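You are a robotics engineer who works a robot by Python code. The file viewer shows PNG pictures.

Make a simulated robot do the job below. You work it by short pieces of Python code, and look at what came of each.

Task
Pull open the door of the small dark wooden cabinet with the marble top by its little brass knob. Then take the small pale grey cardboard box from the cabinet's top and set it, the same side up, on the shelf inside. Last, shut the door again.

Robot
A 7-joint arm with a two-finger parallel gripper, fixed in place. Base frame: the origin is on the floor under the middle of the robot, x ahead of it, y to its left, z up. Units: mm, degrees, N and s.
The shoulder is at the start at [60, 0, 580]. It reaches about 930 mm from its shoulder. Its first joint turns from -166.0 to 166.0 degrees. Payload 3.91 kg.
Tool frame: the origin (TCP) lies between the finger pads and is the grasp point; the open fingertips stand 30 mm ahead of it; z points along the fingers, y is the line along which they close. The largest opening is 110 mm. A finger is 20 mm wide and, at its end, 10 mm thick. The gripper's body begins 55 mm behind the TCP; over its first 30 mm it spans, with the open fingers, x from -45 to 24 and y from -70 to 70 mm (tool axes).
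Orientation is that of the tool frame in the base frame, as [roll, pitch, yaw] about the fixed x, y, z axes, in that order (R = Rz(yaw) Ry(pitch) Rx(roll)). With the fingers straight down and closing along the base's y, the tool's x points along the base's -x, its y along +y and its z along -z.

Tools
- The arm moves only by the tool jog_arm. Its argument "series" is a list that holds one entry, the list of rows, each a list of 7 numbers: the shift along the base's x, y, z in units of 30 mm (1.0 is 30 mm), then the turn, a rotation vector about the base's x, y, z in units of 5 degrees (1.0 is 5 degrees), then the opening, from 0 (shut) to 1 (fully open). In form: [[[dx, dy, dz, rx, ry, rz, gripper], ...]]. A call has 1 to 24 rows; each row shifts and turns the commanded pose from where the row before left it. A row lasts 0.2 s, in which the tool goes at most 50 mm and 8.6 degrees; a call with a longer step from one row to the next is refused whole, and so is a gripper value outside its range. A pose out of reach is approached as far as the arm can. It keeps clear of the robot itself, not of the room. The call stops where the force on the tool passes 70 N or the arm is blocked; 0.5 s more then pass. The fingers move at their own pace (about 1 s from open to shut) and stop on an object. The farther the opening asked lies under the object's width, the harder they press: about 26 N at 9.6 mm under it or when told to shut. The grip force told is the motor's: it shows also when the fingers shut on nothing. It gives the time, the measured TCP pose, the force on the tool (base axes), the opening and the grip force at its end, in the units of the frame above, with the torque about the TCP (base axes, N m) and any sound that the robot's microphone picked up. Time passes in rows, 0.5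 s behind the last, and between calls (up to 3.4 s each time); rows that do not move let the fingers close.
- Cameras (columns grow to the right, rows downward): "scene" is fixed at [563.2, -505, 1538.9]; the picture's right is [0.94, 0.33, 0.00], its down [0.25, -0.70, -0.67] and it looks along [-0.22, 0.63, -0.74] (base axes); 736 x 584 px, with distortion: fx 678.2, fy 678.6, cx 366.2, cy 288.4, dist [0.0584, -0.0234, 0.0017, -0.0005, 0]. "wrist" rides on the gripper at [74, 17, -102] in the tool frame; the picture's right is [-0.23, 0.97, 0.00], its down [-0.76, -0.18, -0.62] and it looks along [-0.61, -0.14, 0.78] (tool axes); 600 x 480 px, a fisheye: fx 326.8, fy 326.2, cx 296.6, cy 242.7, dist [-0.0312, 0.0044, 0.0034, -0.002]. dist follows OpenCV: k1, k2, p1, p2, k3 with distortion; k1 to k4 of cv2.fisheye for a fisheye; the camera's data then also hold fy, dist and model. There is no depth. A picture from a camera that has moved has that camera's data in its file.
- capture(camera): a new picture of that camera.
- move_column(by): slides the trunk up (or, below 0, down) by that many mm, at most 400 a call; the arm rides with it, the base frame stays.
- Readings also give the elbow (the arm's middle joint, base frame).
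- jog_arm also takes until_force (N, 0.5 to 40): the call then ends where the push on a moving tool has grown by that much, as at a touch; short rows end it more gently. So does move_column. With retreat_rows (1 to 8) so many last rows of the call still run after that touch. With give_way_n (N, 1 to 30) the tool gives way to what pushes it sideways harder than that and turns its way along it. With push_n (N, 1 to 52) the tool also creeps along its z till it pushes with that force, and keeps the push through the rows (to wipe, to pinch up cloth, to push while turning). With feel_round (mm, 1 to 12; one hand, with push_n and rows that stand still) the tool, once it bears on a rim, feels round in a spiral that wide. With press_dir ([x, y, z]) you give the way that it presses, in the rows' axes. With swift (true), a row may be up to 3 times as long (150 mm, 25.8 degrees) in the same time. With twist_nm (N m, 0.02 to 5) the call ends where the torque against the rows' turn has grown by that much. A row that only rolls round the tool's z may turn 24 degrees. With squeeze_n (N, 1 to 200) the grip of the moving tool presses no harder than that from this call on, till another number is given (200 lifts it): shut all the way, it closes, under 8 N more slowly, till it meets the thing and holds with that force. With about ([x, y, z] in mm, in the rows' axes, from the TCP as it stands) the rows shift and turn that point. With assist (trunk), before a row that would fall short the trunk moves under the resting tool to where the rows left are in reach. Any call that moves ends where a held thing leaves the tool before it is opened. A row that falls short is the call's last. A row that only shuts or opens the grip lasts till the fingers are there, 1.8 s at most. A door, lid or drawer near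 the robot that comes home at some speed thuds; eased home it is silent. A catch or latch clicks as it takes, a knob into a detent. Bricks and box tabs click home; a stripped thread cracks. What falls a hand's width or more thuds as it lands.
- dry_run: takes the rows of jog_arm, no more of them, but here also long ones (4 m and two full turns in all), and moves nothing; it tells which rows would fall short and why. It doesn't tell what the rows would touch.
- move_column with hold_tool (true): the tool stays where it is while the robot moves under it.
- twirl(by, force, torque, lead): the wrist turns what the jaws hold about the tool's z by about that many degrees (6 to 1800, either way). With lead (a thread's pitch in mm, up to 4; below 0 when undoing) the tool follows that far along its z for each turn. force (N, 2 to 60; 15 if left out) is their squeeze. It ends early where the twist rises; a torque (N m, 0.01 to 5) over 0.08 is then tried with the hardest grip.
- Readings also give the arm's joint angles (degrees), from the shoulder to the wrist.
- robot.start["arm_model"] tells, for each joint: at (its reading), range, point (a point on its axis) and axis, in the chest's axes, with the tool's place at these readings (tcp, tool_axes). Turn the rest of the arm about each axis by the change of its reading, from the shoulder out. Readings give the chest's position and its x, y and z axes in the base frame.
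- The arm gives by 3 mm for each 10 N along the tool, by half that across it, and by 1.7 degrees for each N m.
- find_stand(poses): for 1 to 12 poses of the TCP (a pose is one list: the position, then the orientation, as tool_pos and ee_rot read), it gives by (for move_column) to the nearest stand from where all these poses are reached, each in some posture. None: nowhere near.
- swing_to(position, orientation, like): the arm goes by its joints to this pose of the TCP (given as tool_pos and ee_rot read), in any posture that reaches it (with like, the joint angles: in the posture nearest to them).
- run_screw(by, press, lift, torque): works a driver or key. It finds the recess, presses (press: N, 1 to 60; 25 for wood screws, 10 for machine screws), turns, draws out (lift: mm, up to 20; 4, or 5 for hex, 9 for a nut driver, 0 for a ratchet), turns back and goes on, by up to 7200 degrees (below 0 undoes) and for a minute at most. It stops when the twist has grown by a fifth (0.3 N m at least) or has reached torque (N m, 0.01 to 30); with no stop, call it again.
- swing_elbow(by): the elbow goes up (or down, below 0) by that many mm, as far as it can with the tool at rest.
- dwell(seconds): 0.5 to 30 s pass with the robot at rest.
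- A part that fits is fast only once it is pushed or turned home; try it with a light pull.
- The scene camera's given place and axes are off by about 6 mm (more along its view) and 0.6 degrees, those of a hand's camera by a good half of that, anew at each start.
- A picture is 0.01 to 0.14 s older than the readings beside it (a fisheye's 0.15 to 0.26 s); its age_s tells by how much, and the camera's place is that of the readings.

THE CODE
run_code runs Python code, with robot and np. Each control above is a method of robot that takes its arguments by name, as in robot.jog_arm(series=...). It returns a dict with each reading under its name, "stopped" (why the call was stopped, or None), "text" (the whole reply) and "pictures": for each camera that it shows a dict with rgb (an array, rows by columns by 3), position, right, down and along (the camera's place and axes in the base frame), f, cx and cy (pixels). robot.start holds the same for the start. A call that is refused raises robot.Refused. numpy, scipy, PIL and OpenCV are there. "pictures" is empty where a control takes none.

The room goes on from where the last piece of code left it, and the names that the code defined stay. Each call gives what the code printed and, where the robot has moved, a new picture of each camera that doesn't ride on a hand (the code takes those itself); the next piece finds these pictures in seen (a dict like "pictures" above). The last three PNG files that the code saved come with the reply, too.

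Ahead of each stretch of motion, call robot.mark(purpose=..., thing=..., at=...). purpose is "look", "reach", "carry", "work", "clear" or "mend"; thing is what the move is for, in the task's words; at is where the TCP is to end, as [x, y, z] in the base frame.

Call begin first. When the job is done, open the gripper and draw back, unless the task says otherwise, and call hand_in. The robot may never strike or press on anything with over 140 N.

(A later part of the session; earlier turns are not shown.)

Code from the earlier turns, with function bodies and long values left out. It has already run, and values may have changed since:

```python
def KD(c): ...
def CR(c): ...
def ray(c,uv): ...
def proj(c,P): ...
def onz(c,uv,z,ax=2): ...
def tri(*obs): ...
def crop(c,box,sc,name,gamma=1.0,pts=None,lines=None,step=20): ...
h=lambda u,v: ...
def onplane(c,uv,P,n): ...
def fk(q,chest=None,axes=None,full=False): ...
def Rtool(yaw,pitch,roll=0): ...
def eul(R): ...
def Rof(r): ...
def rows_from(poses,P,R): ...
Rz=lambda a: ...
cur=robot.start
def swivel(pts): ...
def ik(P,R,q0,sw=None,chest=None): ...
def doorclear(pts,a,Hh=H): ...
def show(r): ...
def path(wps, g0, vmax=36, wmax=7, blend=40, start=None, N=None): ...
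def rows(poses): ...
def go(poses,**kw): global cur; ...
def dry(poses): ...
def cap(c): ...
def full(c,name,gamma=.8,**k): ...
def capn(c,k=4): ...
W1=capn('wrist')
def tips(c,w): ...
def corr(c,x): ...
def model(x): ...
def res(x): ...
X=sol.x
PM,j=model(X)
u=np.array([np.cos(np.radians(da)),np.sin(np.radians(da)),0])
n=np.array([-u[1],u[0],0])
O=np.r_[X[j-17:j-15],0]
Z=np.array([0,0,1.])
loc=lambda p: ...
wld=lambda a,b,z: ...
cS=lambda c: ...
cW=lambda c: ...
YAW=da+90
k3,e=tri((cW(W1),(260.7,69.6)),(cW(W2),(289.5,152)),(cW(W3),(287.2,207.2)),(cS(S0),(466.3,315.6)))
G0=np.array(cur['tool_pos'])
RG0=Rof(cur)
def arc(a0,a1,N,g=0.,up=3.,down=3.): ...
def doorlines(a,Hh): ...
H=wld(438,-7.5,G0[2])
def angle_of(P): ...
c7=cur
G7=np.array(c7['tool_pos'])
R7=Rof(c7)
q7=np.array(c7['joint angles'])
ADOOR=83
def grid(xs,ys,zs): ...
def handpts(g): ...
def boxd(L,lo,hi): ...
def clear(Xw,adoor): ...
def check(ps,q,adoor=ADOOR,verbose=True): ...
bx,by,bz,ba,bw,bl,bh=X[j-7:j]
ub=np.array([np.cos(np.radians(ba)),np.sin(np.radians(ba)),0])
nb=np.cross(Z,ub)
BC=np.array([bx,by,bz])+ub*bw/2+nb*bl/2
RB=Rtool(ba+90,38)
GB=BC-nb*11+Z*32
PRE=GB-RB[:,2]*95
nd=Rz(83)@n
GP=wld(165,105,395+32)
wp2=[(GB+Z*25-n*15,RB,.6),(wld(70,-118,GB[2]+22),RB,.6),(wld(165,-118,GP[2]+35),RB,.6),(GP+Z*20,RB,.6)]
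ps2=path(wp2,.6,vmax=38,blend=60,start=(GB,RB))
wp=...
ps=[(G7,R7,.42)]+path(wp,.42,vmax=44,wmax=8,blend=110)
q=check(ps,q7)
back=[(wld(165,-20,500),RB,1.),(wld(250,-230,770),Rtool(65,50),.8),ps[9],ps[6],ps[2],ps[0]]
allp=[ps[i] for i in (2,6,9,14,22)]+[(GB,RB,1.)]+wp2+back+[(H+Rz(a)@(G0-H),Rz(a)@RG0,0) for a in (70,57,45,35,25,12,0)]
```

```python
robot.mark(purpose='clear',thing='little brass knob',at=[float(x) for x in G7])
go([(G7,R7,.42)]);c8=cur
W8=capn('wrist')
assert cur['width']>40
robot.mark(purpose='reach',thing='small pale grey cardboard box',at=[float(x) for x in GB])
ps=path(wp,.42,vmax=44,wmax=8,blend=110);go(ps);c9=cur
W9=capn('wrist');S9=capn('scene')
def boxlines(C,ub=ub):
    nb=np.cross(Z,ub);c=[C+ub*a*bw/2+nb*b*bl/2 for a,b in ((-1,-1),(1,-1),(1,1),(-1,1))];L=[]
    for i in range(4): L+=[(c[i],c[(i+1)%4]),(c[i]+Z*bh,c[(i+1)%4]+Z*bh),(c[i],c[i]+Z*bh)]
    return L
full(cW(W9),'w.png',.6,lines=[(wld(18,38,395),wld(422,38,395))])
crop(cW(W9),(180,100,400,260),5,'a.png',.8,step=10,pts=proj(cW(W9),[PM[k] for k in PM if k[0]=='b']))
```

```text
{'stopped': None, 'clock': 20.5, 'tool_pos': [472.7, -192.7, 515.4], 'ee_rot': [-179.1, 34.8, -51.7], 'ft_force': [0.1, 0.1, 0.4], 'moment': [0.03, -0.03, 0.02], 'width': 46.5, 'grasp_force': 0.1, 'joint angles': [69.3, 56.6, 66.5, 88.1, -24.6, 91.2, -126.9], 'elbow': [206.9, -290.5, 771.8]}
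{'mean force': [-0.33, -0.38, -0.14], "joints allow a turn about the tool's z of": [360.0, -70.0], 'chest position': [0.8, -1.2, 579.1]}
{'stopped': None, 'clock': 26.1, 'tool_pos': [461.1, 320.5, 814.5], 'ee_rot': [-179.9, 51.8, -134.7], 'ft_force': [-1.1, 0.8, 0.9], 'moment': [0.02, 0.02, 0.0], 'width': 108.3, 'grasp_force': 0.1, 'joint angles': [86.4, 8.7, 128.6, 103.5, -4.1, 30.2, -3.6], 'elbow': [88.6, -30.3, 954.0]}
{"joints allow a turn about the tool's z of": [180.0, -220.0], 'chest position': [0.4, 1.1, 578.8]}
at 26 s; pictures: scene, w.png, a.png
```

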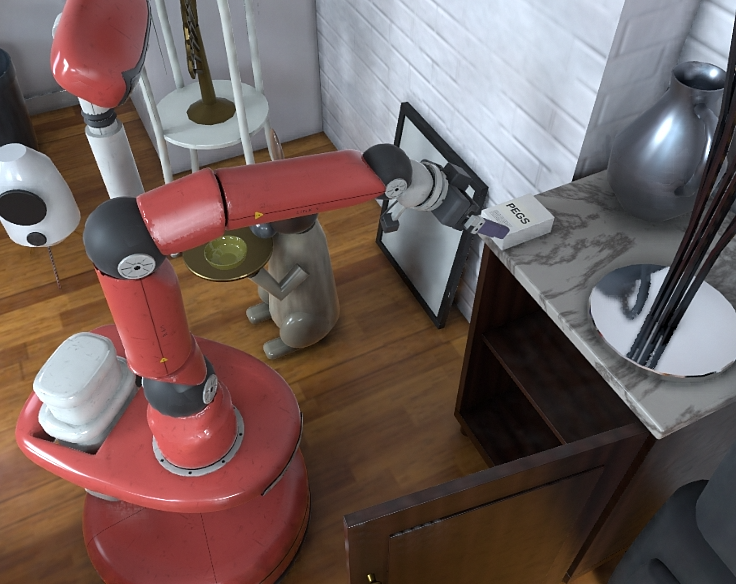

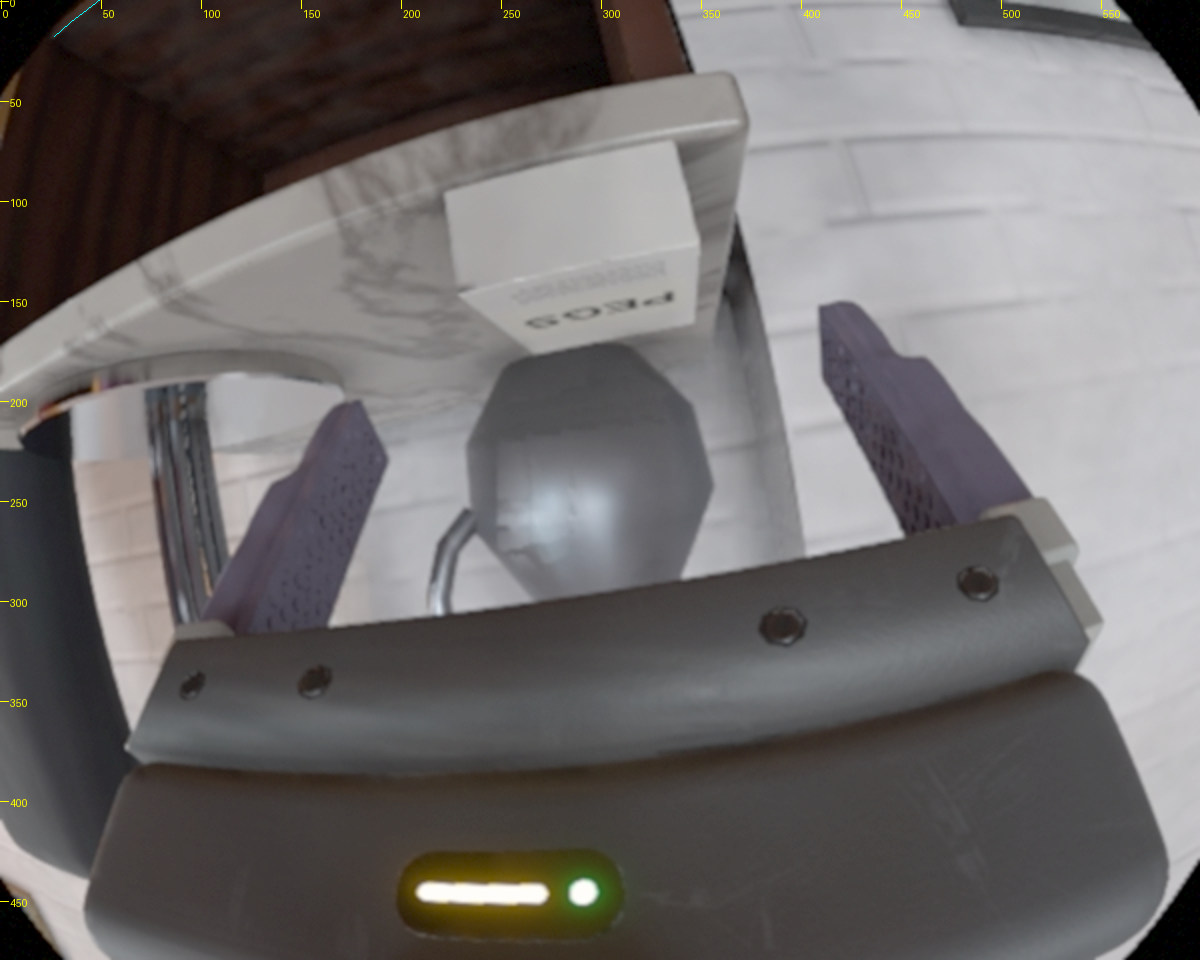

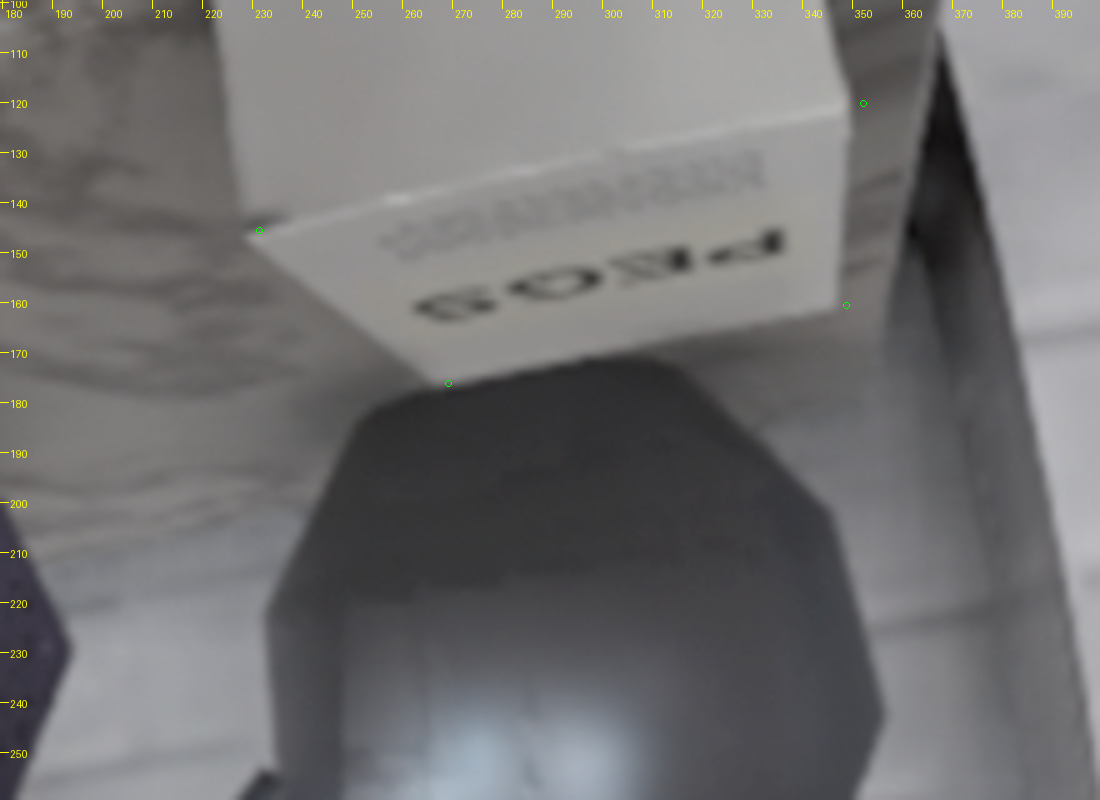

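```python
GB=GB+ub*1.4;BC=BC+ub*1.4
robot.mark(purpose='reach',thing='small pale grey cardboard box',at=[float(x) for x in GB])
go(path([(GB,RB,.88)],1.,vmax=22));c10=cur
print(GB,Rof(cur).T@(GB-cur['tool_pos']))
W10=capn('wrist');full(cW(W10),'w.png',.7,pts=proj(cW(W10),[PM[k]+ub*1.4 for k in PM if k[0]=='b']))
if np.linalg.norm(GB-cur['tool_pos'])<4 and np.linalg.norm(cur['ft_force'])<4:
    go([(np.array(cur['tool_pos']),Rof(cur),0.)],squeeze_n=16);c11=cur
    W11=capn('wrist');S11=capn('scene');full(W11,'a.png',.7)
```

```text
{'stopped': None, 'clock': 28.0, 'tool_pos': [523.2, 380.4, 756.6], 'ee_rot': [179.7, 51.9, -135.4], 'ft_force': [0.4, -0.1, 0.5], 'moment': [-0.01, 0.02, 0.01], 'width': 97.9, 'grasp_force': 0.1, 'joint angles': [96.0, -14.0, 124.1, 97.3, 44.9, 28.7, -41.4], 'elbow': [106.4, 107.4, 937.4]}
{"joints allow a turn about the tool's z of": [230.0, -140.0], 'chest position': [0.6, 1.6, 578.8]}
[523.34 381.18 757.43] [-1.05  0.46 -0.  ]
{'stopped': None, 'clock': 29.4, 'tool_pos': [523.2, 380.2, 756.3], 'ee_rot': [179.9, 52.1, -135.2], 'ft_force': [0.2, -0.8, 0.5], 'moment': [0.02, -0.08, -0.03], 'width': 69.7, 'grasp_force': 15.1, 'joint angles': [95.9, -13.9, 124.0, 97.4, 44.9, 28.4, -41.6], 'elbow': [102.9, 106.3, 934.8]}
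{'mean force': [-0.03, 0.07, 0.07], "joints allow a turn about the tool's z of": [230.0, -140.0], 'chest position': [0.6, 1.5, 578.8]}
at 29 s; pictures: scene, w.png, a.png
```

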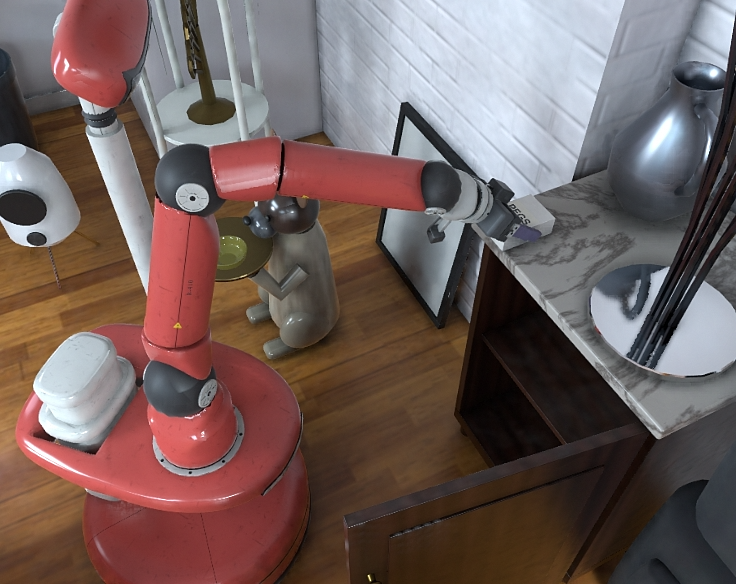

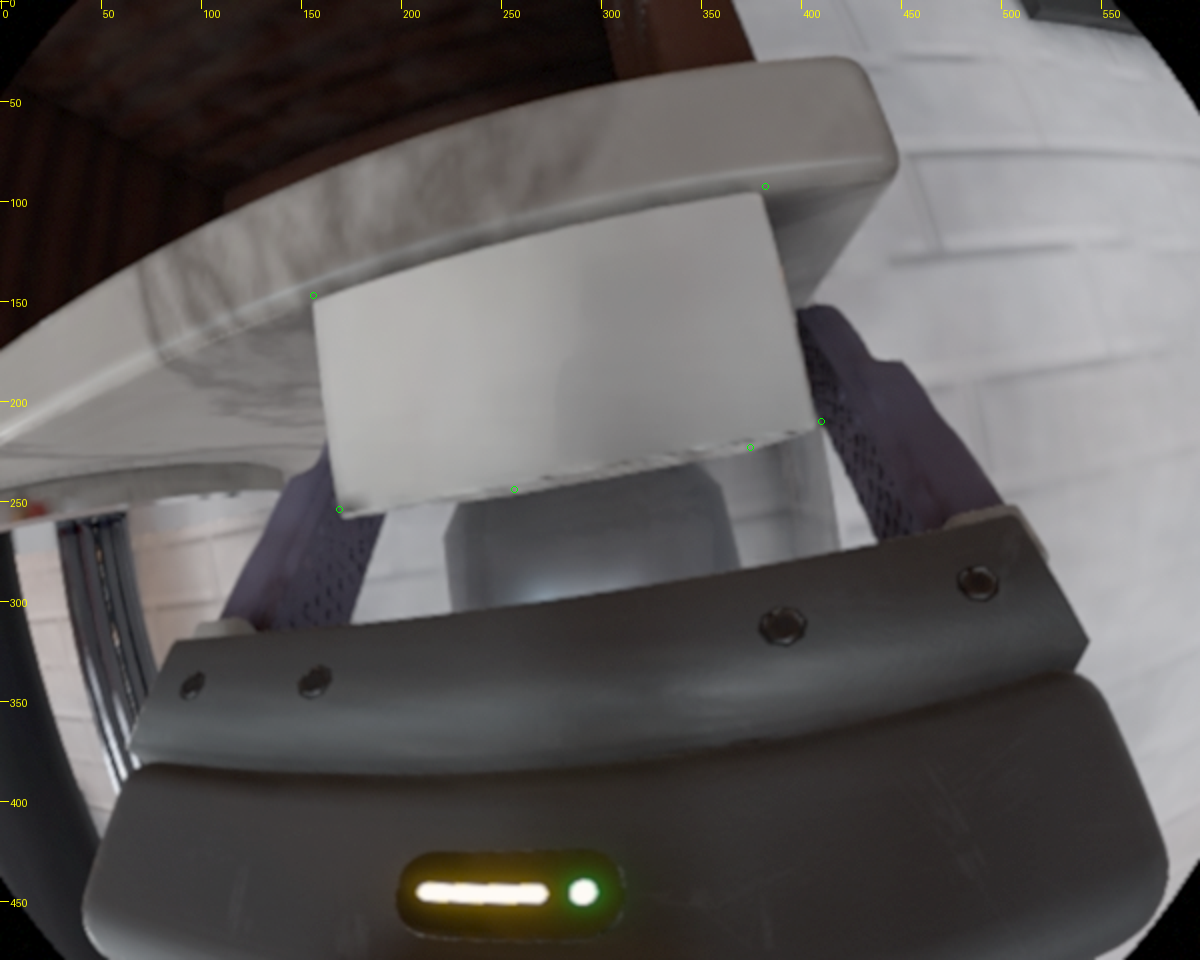

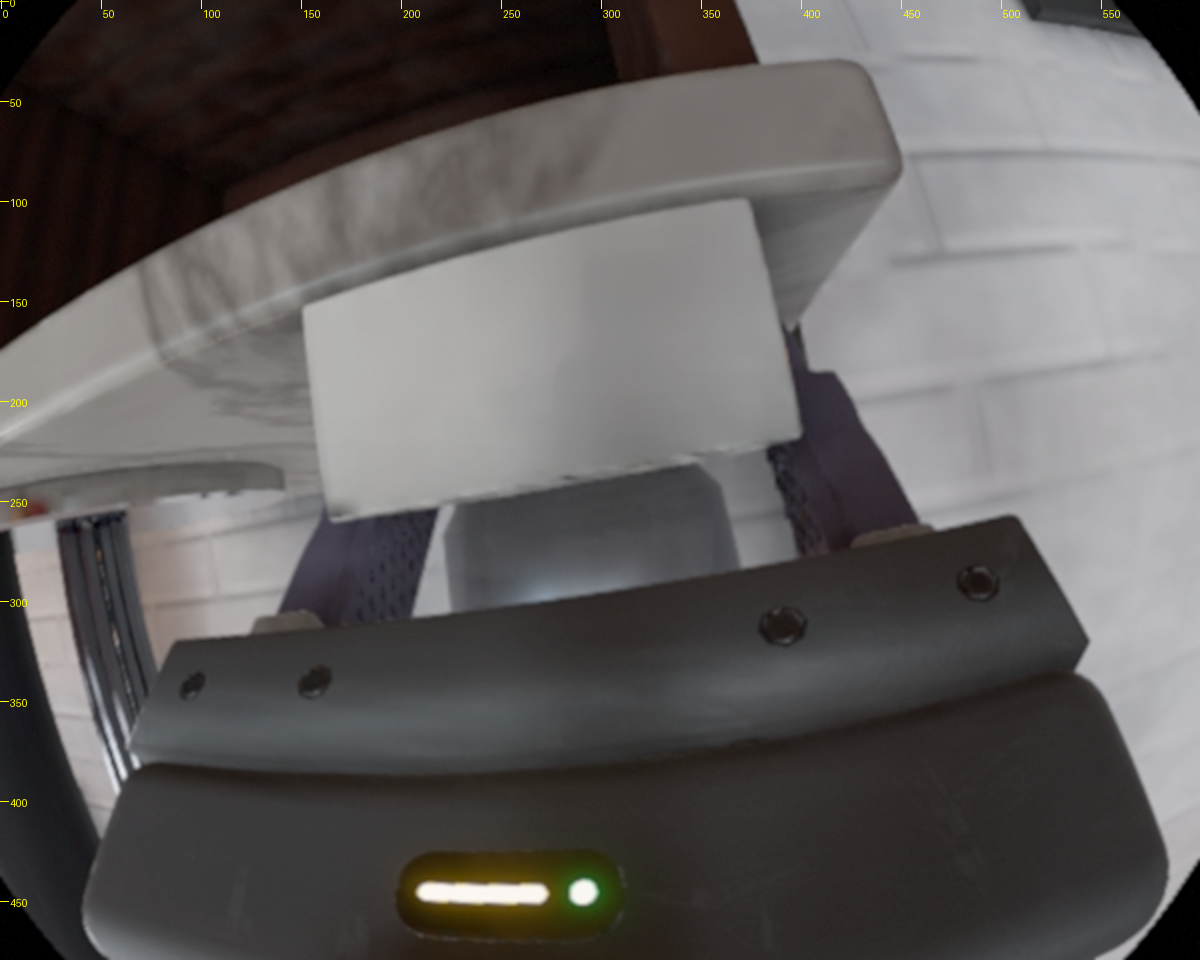

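```python
for p in [h(60,45),h(160,105),h(264,174)]: print(loc(onplane(cW(W9),p,wld(422,0,0),u)))
print('marble corner',loc(tri((cW(W9),h(735,72)),(cW(W1),(319,204.5)))[0]),loc(tri((cW(W9),h(735,72)),(cW(W10),h(855,57)))[0]))
crop(cW(W9),(0,0,360,200),3.5,'a.png',.4,lines=[(wld(422,38,395),wld(422,380,395)),(wld(18,38,395),wld(18,380,395)),(wld(422,16,300),wld(422,16,690))])
PB=np.array(cur['tool_pos']);RBc=Rof(cur);RP=Rz(YAW-(cur['ee_rot'][2]+180))@RBc
GP=wld(165,108,395+30.3)
wp2=[(PB+Z*26-n*10,RBc,0),(wld(70,-130,PB[2]+28),RBc,0),(wld(160,-115,GP[2]+75),RP,0),(wld(165,-10,GP[2]+35),RP,0),(GP+Z*22,RP,0)]
ps2=path(wp2,0,vmax=36,blend=60);dry(ps2);check(ps2,np.array(cur['joint angles']))
bp=np.array([BC+ub*a*bw/2+nb*b*bl/2+Z*c*bh for a in (-1,1) for b in np.linspace(-1,1,6) for c in (0,.5,1)])-PB
print([round(min(clear(p+bp,83).values())) for p,_,_ in ps2])
```

```text
[422.    47.57 400.23]
[422.   188.53 397.8 ]
[422.   378.48 399.52]
marble corner [-12.93 -11.15 702.86] [-15.56   1.13 694.3 ]
22 every row is in reach
0 [519. 376. 770.] [ 94. -13. 122.  97.  42.  29. -39.] 0.0 [(18, 'fing', 'top'), (52, 'fing', 'left')]
1 [506. 359. 783.] [ 88.  -8. 119.  99.  34.  29. -34.] 0.0 [(30, 'fing', 'top'), (64, 'fing', 'left')]
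2 [486. 331. 783.] [ 87.   1. 123. 104.  16.  25. -21.] 0.0 [(31, 'fing', 'top'), (75, 'fing', 'left')]
3 [466. 302. 783.] [ 95.   9. 133. 110.   2.  25. -11.] 0.0 [(45, 'fing', 'top'), (97, 'fing', 'left')]
4 [449. 277. 779.] [100.  14. 139. 114.  -4.  24.  -7.] 0.0 [(65, 'fing', 'top'), (119, 'fing', 'left')]
5 [442. 259. 765.] [102.  16. 140. 118.  -5.  23.  -7.] 0.0 [(74, 'fing', 'top'), (128, 'fing', 'left')]
6 [442. 246. 742.] [101.  17. 137. 122.  -5.  19.  -9.] 0.0 [(77, 'fing', 'top'), (130, 'fing', 'left')]
7 [450. 239. 710.] [ 94.  17. 129. 126.  -3.  14. -13.] 0.0 [(76, 'fing', 'top'), (129, 'fing', 'left')]
8 [459. 233. 677.] [ 85.  17. 117. 129.  -3.   8. -16.] 0.0 [(75, 'fing', 'top'), (121, 'body', 'top')]
9 [467. 227. 644.] [ 73.  18. 104. 131.  -4.   3. -18.] 0.0 [(84, 'fing', 'top'), (118, 'body', 'top')]
10 [476. 221. 611.] [ 61.  19.  90. 133.  -6.  -2. -19.] 0.0 [(103, 'fing', 'top'), (116, 'body', 'top')]
11 [485. 215. 578.] [ 51.  22.  78. 135.  -6.  -8. -22.] 0.0 [(118, 'body', 'top'), (128, 'block', 'top')]
12 [494. 209. 545.] [ 43.  26.  68. 135.  -7. -12. -26.] 0.0 [(126, 'block', 'top'), (128, 'body', 'top')]
13 [506. 210. 517.] [ 36.  30.  61. 134.  -6. -16. -29.] 0.0 [(124, 'block', 'top'), (137, 'body', 'top')]
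14 [523. 219. 495.] [ 30.  34.  55. 131.  -5. -18. -32.] 0.0 [(116, 'block', 'top'), (131, 'fing', 'shelf')]
15 [545. 237. 480.] [ 23.  37.  50. 127.  -3. -18. -34.] 0.0 [(99, 'fing', 'shelf'), (105, 'block', 'top')]
16 [568. 260. 469.] [ 17.  40.  46. 121.  -1. -18. -35.] 0.0 [(67, 'fing', 'shelf'), (96, 'block', 'top')]
17 [592. 283. 461.] [ 11.  43.  42. 115.   1. -16. -36.] 0.0 [(41, 'fing', 'shelf'), (79, 'block', 'top')]
18 [617. 307. 455.] [  6.  46.  39. 109.   2. -14. -36.] 0.0 [(33, 'fing', 'shelf'), (70, 'block', 'top')]
19 [641. 332. 451.] [  1.  48.  36. 102.   4. -11. -37.] 0.0 [(29, 'fing', 'shelf'), (64, 'fore', 'top')]
20 [657. 348. 449.] [ -2.  50.  34.  97.   5.  -9. -37.] 0.0 [(26, 'fing', 'shelf'), (51, 'fore', 'top')]
21 [665. 356. 447.] [ -4.  51.  33.  94.   6.  -8. -37.] 0.0 [(25, 'fing', 'shelf'), (46, 'fore', 'top')]
[13, 26, 26, 27, 28, 37, 45, 44, 42, 50, 73, 101, 117, 118, 94, 64, 42, 34, 28, 24, 22, 20]
at 29 s; pictures: scene, a.png
```

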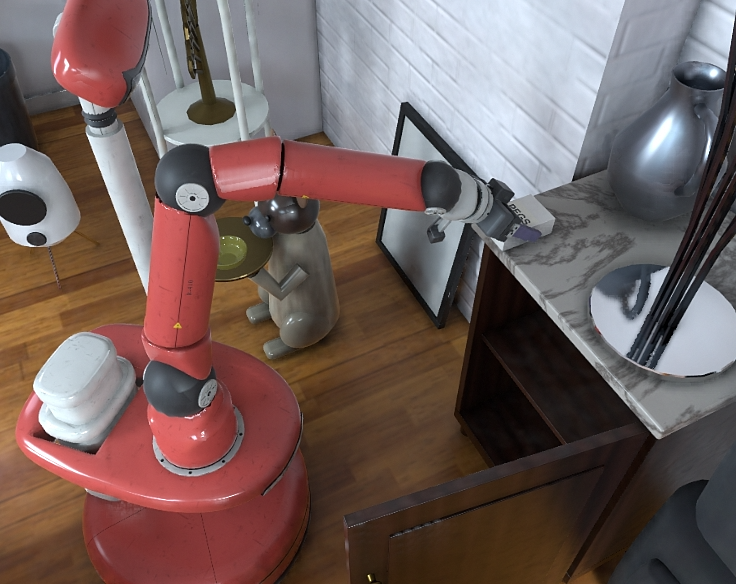

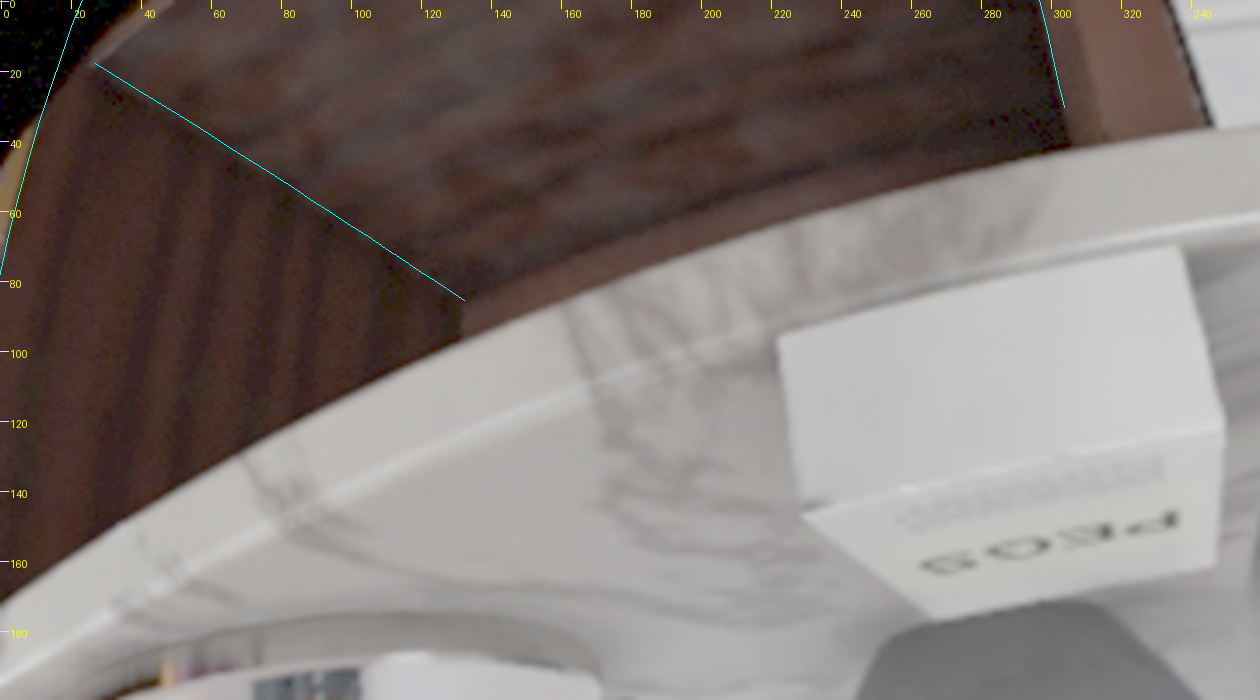

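```python
robot.mark(purpose='carry',thing='small pale grey cardboard box',at=[float(x) for x in GP])
go(ps2);c12=cur;print(loc(cur['tool_pos']))
W12=capn('wrist');S12=capn('scene')
full(cW(W12),'w.png',.55,pts=proj(cW(W12),[wld(a,38,395) for a in range(18,423,40)]+[wld(18,b,395) for b in range(38,380,60)]+[wld(422,b,395) for b in range(38,380,60)]))
crop(cS(S12),(420,230,680,470),4,'a.png',.55,step=10)
```

```text
{'stopped': None, 'clock': 34.3, 'tool_pos': [666.2, 356.6, 448.0], 'ee_rot': [180.0, 52.0, -134.5], 'ft_force': [0.3, -0.2, -1.5], 'moment': [0.01, 0.0, -0.02], 'width': 69.7, 'grasp_force': 14.9, 'joint angles': [-4.3, 50.1, 31.6, 93.9, 1.1, -7.5, -31.6], 'elbow': [365.2, 43.0, 796.3]}
{"joints allow a turn about the tool's z of": [330.0, -300.0], 'chest position': [1.6, 0.8, 580.2]}
[165.63 109.15 448.  ]
at 34 s; pictures: scene, w.png, a.png
```

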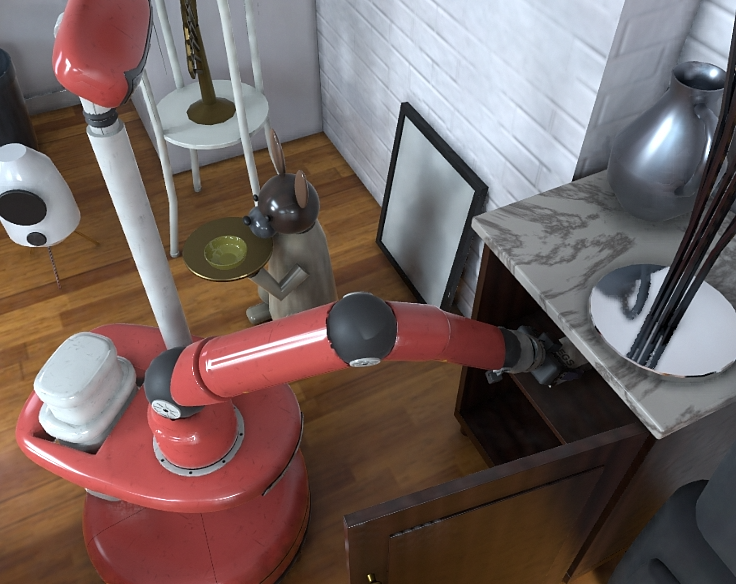

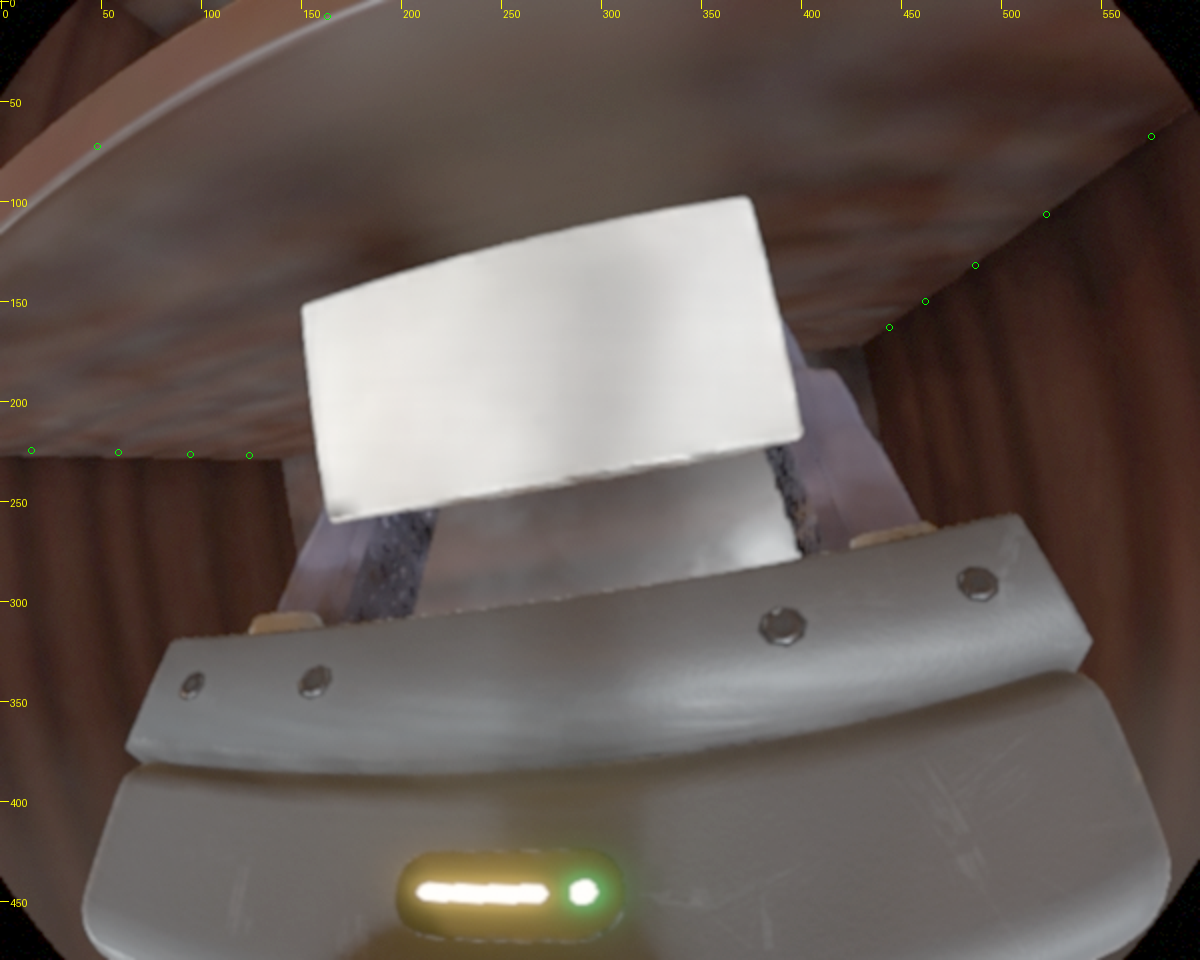

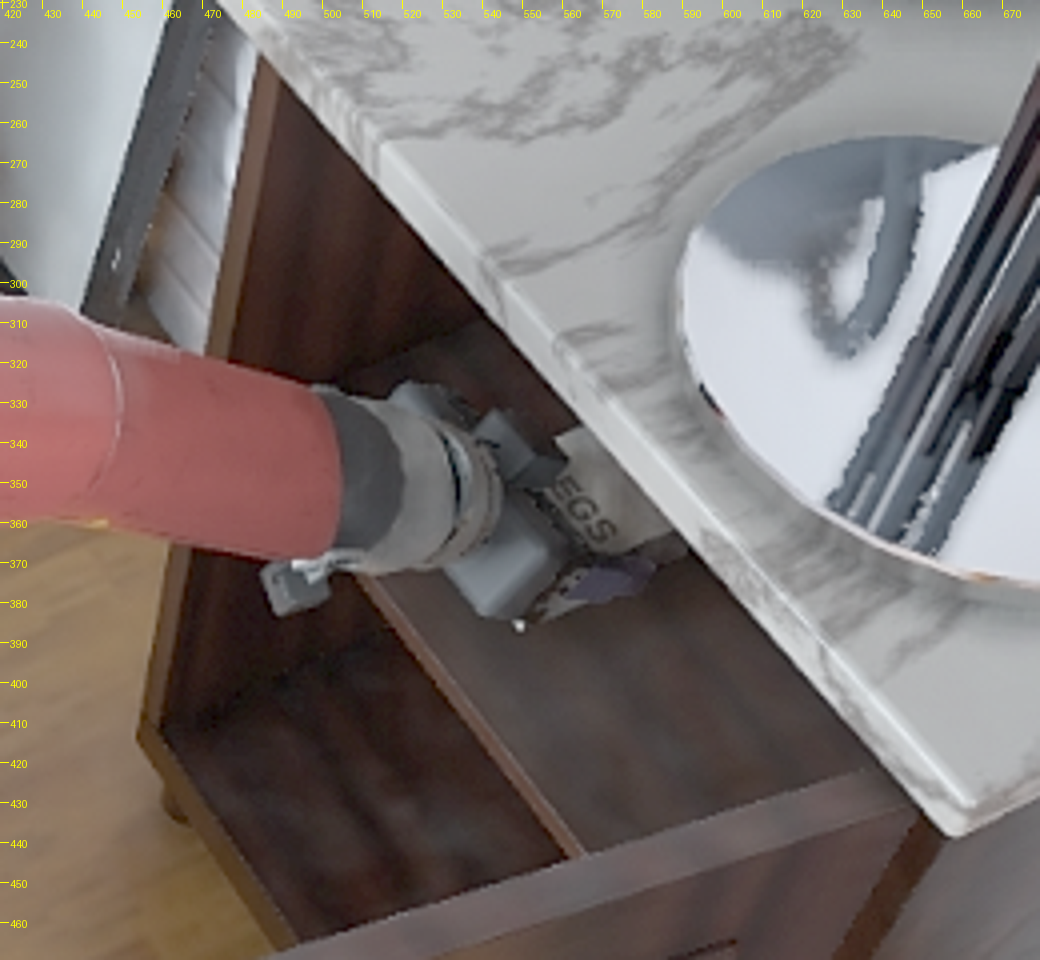

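```python
P=np.array(cur['tool_pos']);R=Rof(cur)
dz=np.cumsum([4,5,4,3,2,1.5,1.5,1.5,1.5,1.5,1.5,1.5])
robot.mark(purpose='carry',thing='small pale grey cardboard box',at=[float(x) for x in GP])
go([(P-Z*d,R,0.) for d in dz],until_force=3);c13=cur;print(loc(cur['tool_pos']))
W13=capn('wrist');full(W13,'w.png',.55)
```

```text
{'stopped': "stopped in row 10: the force on the tool changed by as much as was asked; the commanded pose now lies on the row's line, as far along as the tool got", 'clock': 36.7, 'tool_pos': [665.9, 355.2, 426.5], 'ee_rot': [180.0, 52.0, -134.5], 'ft_force': [0.8, -0.6, 1.9], 'moment': [0.03, -0.04, 0.03], 'width': 69.7, 'grasp_force': 15.2, 'joint angles': [-4.2, 52.5, 31.6, 94.1, 0.0, -9.9, -31.8], 'elbow': [374.3, 43.5, 784.0]}
{"joints allow a turn about the tool's z of": [330.0, -300.0], 'chest position': [1.5, 0.7, 580.1], 'stopped in row 10': "the force on the tool changed by as much as was asked; the commanded pose now lies on the row's line, as far along as the tool got"}
[166.4  107.94 426.5 ]
at 37 s; pictures: scene, w.png
```

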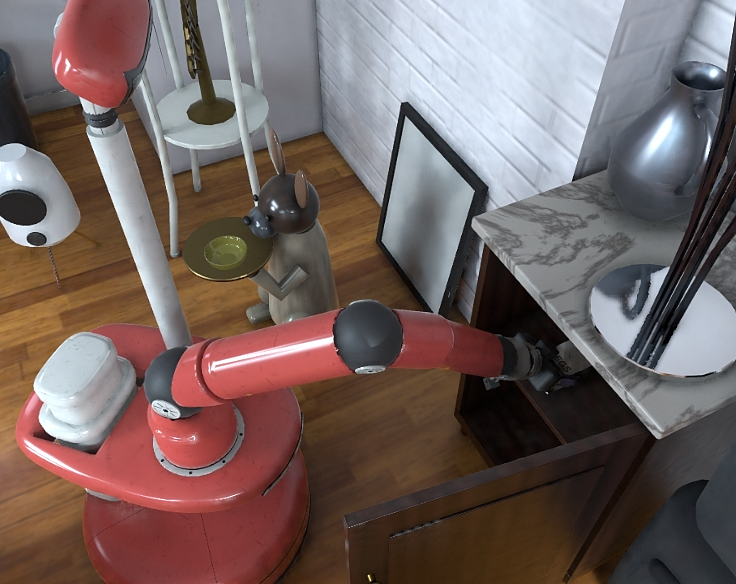

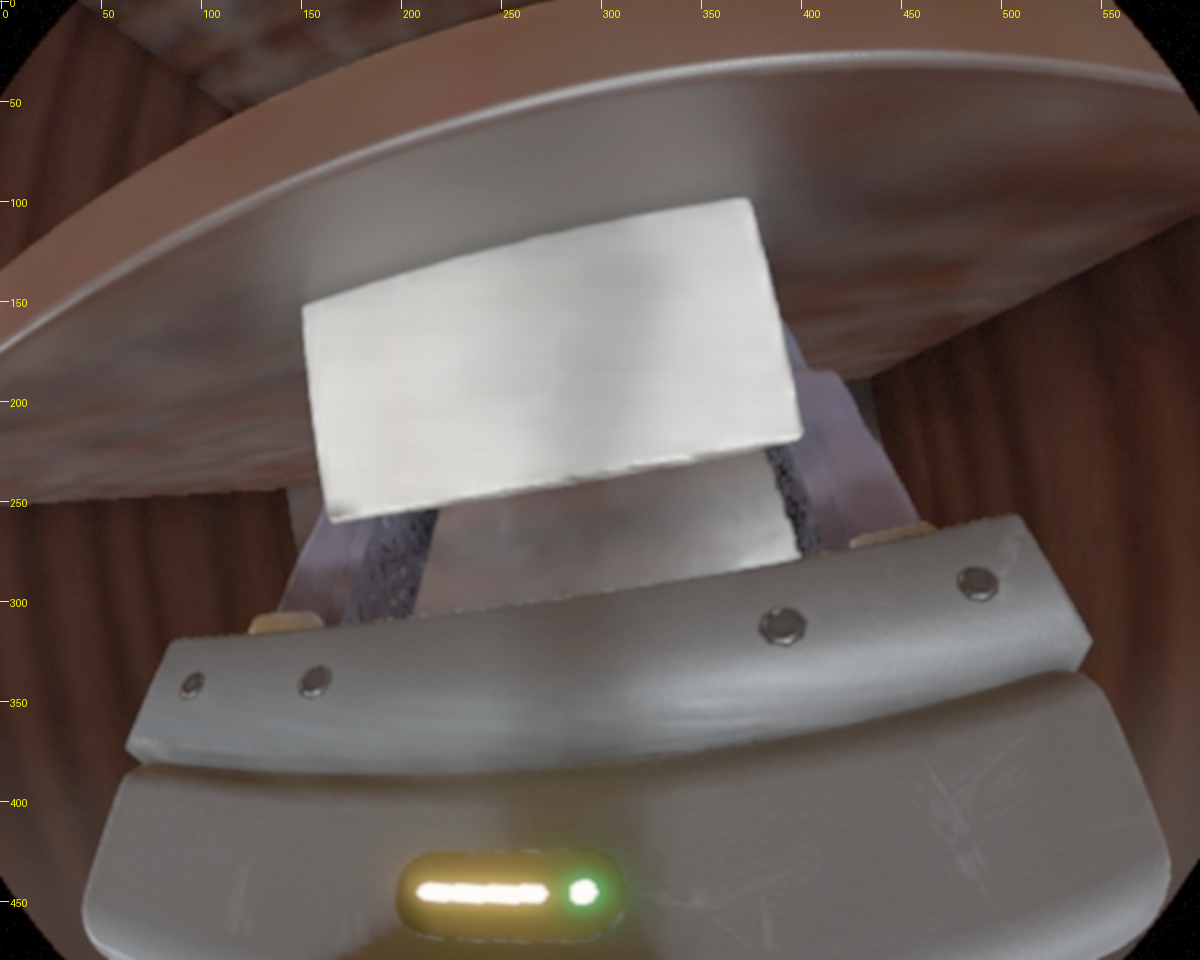

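```python
P=np.array(cur['tool_pos']);R=Rof(cur)
OUT=wld(172,-45,535)
ps=[(P,R,.88)]+path([(P-R[:,2]*70,R,.88),(OUT,R,.88)],.88,vmax=32)
check(ps,np.array(cur['joint angles']))
robot.mark(purpose='clear',thing='small pale grey cardboard box',at=[float(x) for x in OUT])
go(ps);c14=cur
W14=capn('wrist');S14=capn('scene');full(W14,'w.png',.55)
crop(cS(S14),(460,280,660,460),5,'a.png',.55,step=10)
GK=np.array([473.6,-192.7,515.2]);RK7=Rz(83)@RG0
PREK=GK-RK7[:,2]*55-nd*8
wp3=[(np.array([462,20,765.]),Rtool(70,48),.7),(G7-nd*45+Z*240+Rz(83)@(-u)*70,Rtool(98,55),.55),(PREK,RK7,.45)]
ps3=path(wp3,.88,vmax=42,wmax=8,blend=100);dry(ps3);check(ps3,np.array(cur['joint angles']))
dry([ps3[i] for i in range(1,len(ps3),2)]+[(GK,RK7,0)]+[(H+Rz(a)@(G0-H),Rz(a)@RG0,0) for a in (70,57,45,35,25,12,0)])
```

```text
0 [666. 355. 426.] [ -5.  53.  31.  94.   0. -10. -32.] 0.0 [(4, 'fing', 'shelf'), (45, 'body', 'shelf')]
1 [659. 348. 434.] [ -3.  51.  32.  96.  -0. -10. -32.] 0.0 [(12, 'fing', 'shelf'), (53, 'body', 'shelf')]
2 [644. 333. 450.] [ -0.  48.  34. 101.  -0. -11. -31.] 0.0 [(28, 'fing', 'shelf'), (61, 'fore', 'top')]
3 [628. 316. 468.] [  3.  44.  36. 105.  -1. -11. -31.] 0.0 [(46, 'fing', 'shelf'), (55, 'block', 'top')]
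4 [612. 298. 485.] [  7.  41.  39. 110.  -2. -11. -30.] 0.0 [(44, 'block', 'top'), (63, 'fing', 'shelf')]
5 [595. 279. 502.] [ 12.  37.  43. 114.  -3. -11. -29.] 0.0 [(52, 'block', 'top'), (71, 'wrist', 'top')]
6 [579. 261. 518.] [ 18.  34.  47. 118.  -4. -10. -28.] 0.0 [(49, 'block', 'top'), (76, 'wrist', 'top')]
7 [568. 248. 529.] [ 23.  32.  51. 121.  -5.  -9. -28.] 0.0 [(53, 'block', 'top'), (80, 'body', 'top')]
8 [563. 242. 535.] [ 25.  31.  53. 122.  -6.  -9. -27.] 0.0 [(58, 'block', 'top'), (82, 'body', 'top')]
{'stopped': None, 'clock': 39.3, 'tool_pos': [563.8, 242.5, 534.8], 'ee_rot': [-180.0, 51.9, -134.4], 'ft_force': [-0.3, 0.1, 0.1], 'moment': [0.01, -0.01, 0.02], 'width': 96.6, 'grasp_force': 0.1, 'joint angles': [25.3, 31.2, 53.0, 121.7, -6.2, -8.8, -26.5], 'elbow': [268.5, -65.9, 884.2]}
{"joints allow a turn about the tool's z of": [320.0, -220.0], 'chest position': [1.2, 1.0, 579.9]}
22 every row is in reach
0 [558. 231. 547.] [ 31.  31.  58. 122.  -8.  -5. -27.] 0.0 [(64, 'block', 'top'), (76, 'body', 'top')]
1 [548. 207. 572.] [ 43.  31.  69. 123. -10.   1. -29.] 0.0 [(77, 'body', 'top'), (84, 'block', 'top')]
2 [535. 180. 600.] [ 55.  32.  80. 123. -10.  10. -33.] 0.0 [(93, 'body', 'top'), (100, 'fing', 'top')]
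3 [523. 152. 628.] [ 66.  34.  89. 121. -10.  19. -36.] 0.0 [(95, 'body', 'door'), (98, 'prot', 'door')]
4 [510. 125. 656.] [ 74.  36.  97. 119. -10.  28. -39.] 0.0 [(73, 'prot', 'door'), (82, 'body', 'door')]
5 [498.  98. 684.] [ 80.  39. 103. 117. -10.  38. -41.] 0.0 [(61, 'prot', 'door'), (78, 'body', 'door')]
6 [486.  70. 712.] [ 84.  41. 107. 113. -10.  47. -44.] 0.0 [(49, 'prot', 'door'), (76, 'body', 'door')]
7 [475.  40. 733.] [ 87.  43. 110. 109. -11.  56. -47.] 0.0 [(53, 'prot', 'door'), (69, 'cam', 'door')]
8 [467.   7. 749.] [ 88.  45. 111. 105. -11.  64. -50.] 0.0 [(60, 'cam', 'door'), (70, 'prot', 'door')]
9 [461. -29. 758.] [ 89.  48. 110. 101. -12.  72. -55.] 0.0 [(61, 'cam', 'door'), (66, 'fing', 'door')]
10 [458. -68. 762.] [ 88.  50. 109.  96. -14.  80. -60.] 0.0 [(50, 'fing', 'door'), (67, 'cam', 'door')]
11 [ 456. -109.  761.] [ 87.  53. 108.  91. -16.  87. -65.] 0.0 [(39, 'fing', 'door'), (84, 'cam', 'door')]
12 [ 454. -150.  760.] [ 86.  55. 106.  85. -18.  95. -70.] 0.0 [(37, 'fing', 'door'), (96, 'body', 'door')]
13 [ 452. -190.  757.] [ 84.  57. 104.  78. -21. 102. -76.] 0.0 [(35, 'fing', 'door'), (108, 'body', 'door')]
14 [ 452. -221.  749.] [ 82.  58. 103.  73. -24. 108. -82.] 0.0 [(38, 'fing', 'door'), (121, 'body', 'door')]
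15 [ 455. -242.  732.] [ 80.  60. 101.  70. -27. 111. -87.] 0.0 [(40, 'fing', 'door'), (119, 'body', 'door')]
16 [ 461. -252.  708.] [ 78.  63. 100.  69. -30. 114. -93.] 0.0 [(46, 'fing', 'door'), (106, 'body', 'door')]
17 [ 468. -251.  676.] [ 76.  66.  99.  70. -33. 115. -99.] 0.0 [(49, 'fing', 'door'), (85, 'body', 'door')]
18 [ 478. -243.  638.] [  74.   69.   97.   72.  -37.  114. -103.] 0.0 [(44, 'fing', 'door'), (64, 'body', 'door')]
19 [ 488. -233.  599.] [  71.   72.   95.   74.  -40.  114. -108.] 0.0 [(41, 'fing', 'door'), (61, 'body', 'door')]
20 [ 495. -227.  573.] [  70.   74.   94.   75.  -43.  113. -111.] 0.0 [(41, 'fing', 'door'), (61, 'block', 'door')]
21 [ 498. -224.  560.] [  69.   75.   93.   75.  -44.  113. -112.] 0.0 [(41, 'fing', 'door'), (60, 'block', 'door')]
19 every row is in reach
at 39 s; pictures: scene, w.png, a.png
```

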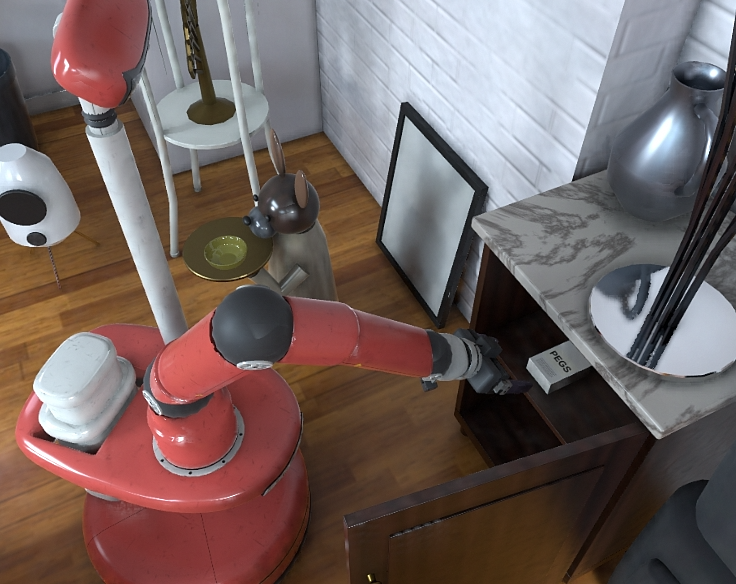

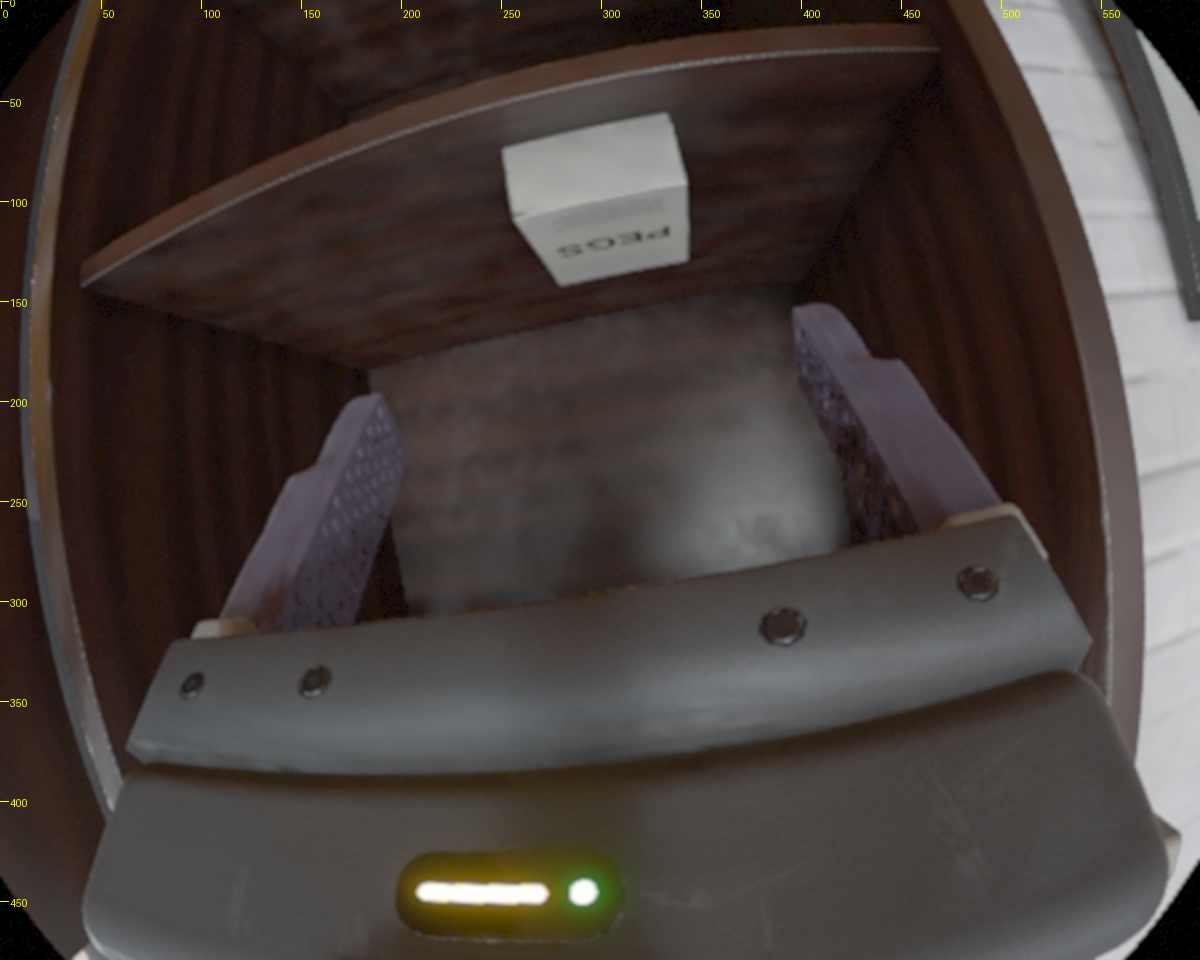

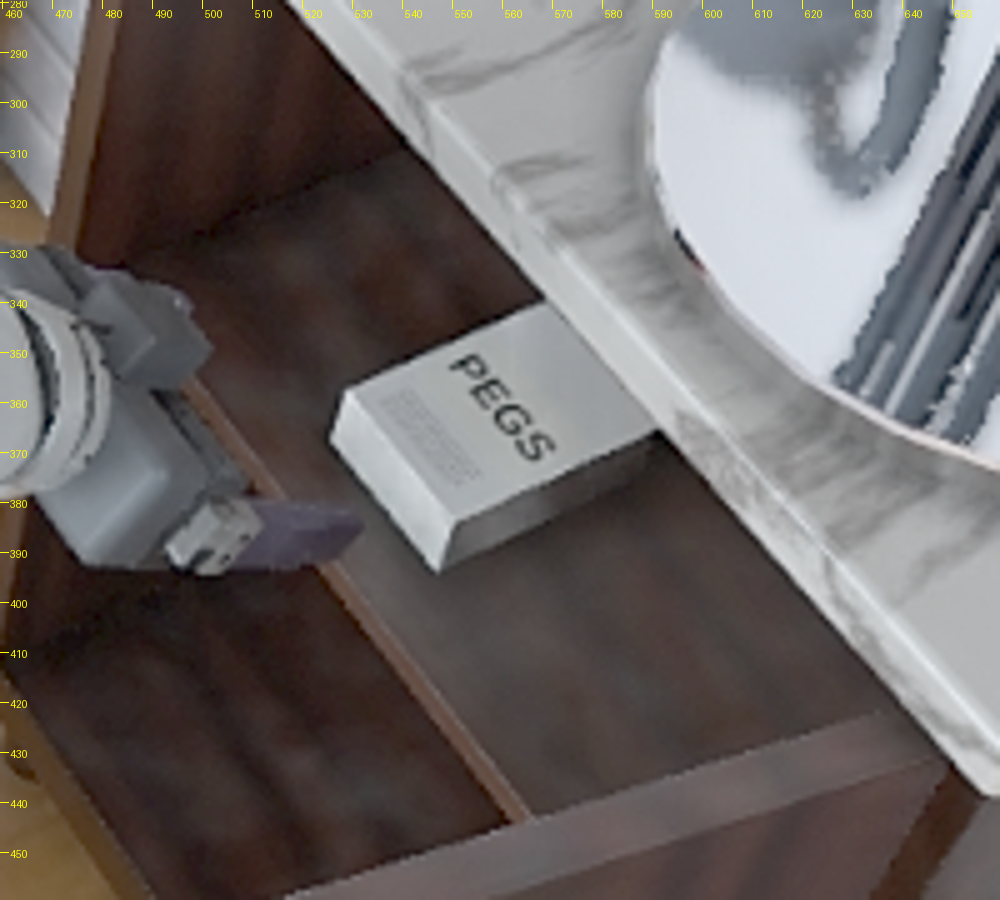

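```python
wp3=[(np.array([440,35,780.]),Rtool(68,48),.7),(G7-nd*45+Z*242+Rz(83)@(-u)*72,Rtool(98,56),.55),(PREK,RK7,.45)]
ps3=path(wp3,.88,vmax=42,wmax=8,blend=100)
t=robot.dry_run(series=rows(ps3))['text'];print(len(ps3),t);assert 'every row' in t
robot.mark(purpose='reach',thing='little brass knob',at=[float(x) for x in GK])
go(ps3);c15=cur;print(PREK)
W15=capn('wrist')
kn7=H+Rz(83)@(k3-H)
kk=onplane(cW(W8),(293,205),kn7,nd)
crop(cW(W15),(180,100,420,280),5,'a.png',.6,step=10,pts=proj(cW(W15),[kn7,GK+RK7@np.array([0,0,17.5])]))
crop(cW(W8),(180,100,420,280),5,'b.png',.6,step=10,pts=proj(cW(W8),[kn7,GK+RK7@np.array([0,0,17.5])]))
```

```text
23 every row is in reach
{'stopped': None, 'clock': 45.0, 'tool_pos': [497.0, -224.1, 560.9], 'ee_rot': [180.0, 35.2, -51.5], 'ft_force': [0.6, 0.3, 0.7], 'moment': [0.03, 0.03, 0.01], 'width': 48.8, 'grasp_force': 0.1, 'joint angles': [68.1, 64.8, 79.1, 74.9, -33.5, 106.4, -121.5], 'elbow': [223.9, -305.0, 734.8]}
{"joints allow a turn about the tool's z of": [340.0, -60.0], 'chest position': [0.9, -0.8, 579.7]}
[ 498.21 -223.65  560.25]
at 45 s; pictures: scene, a.png, b.png
```

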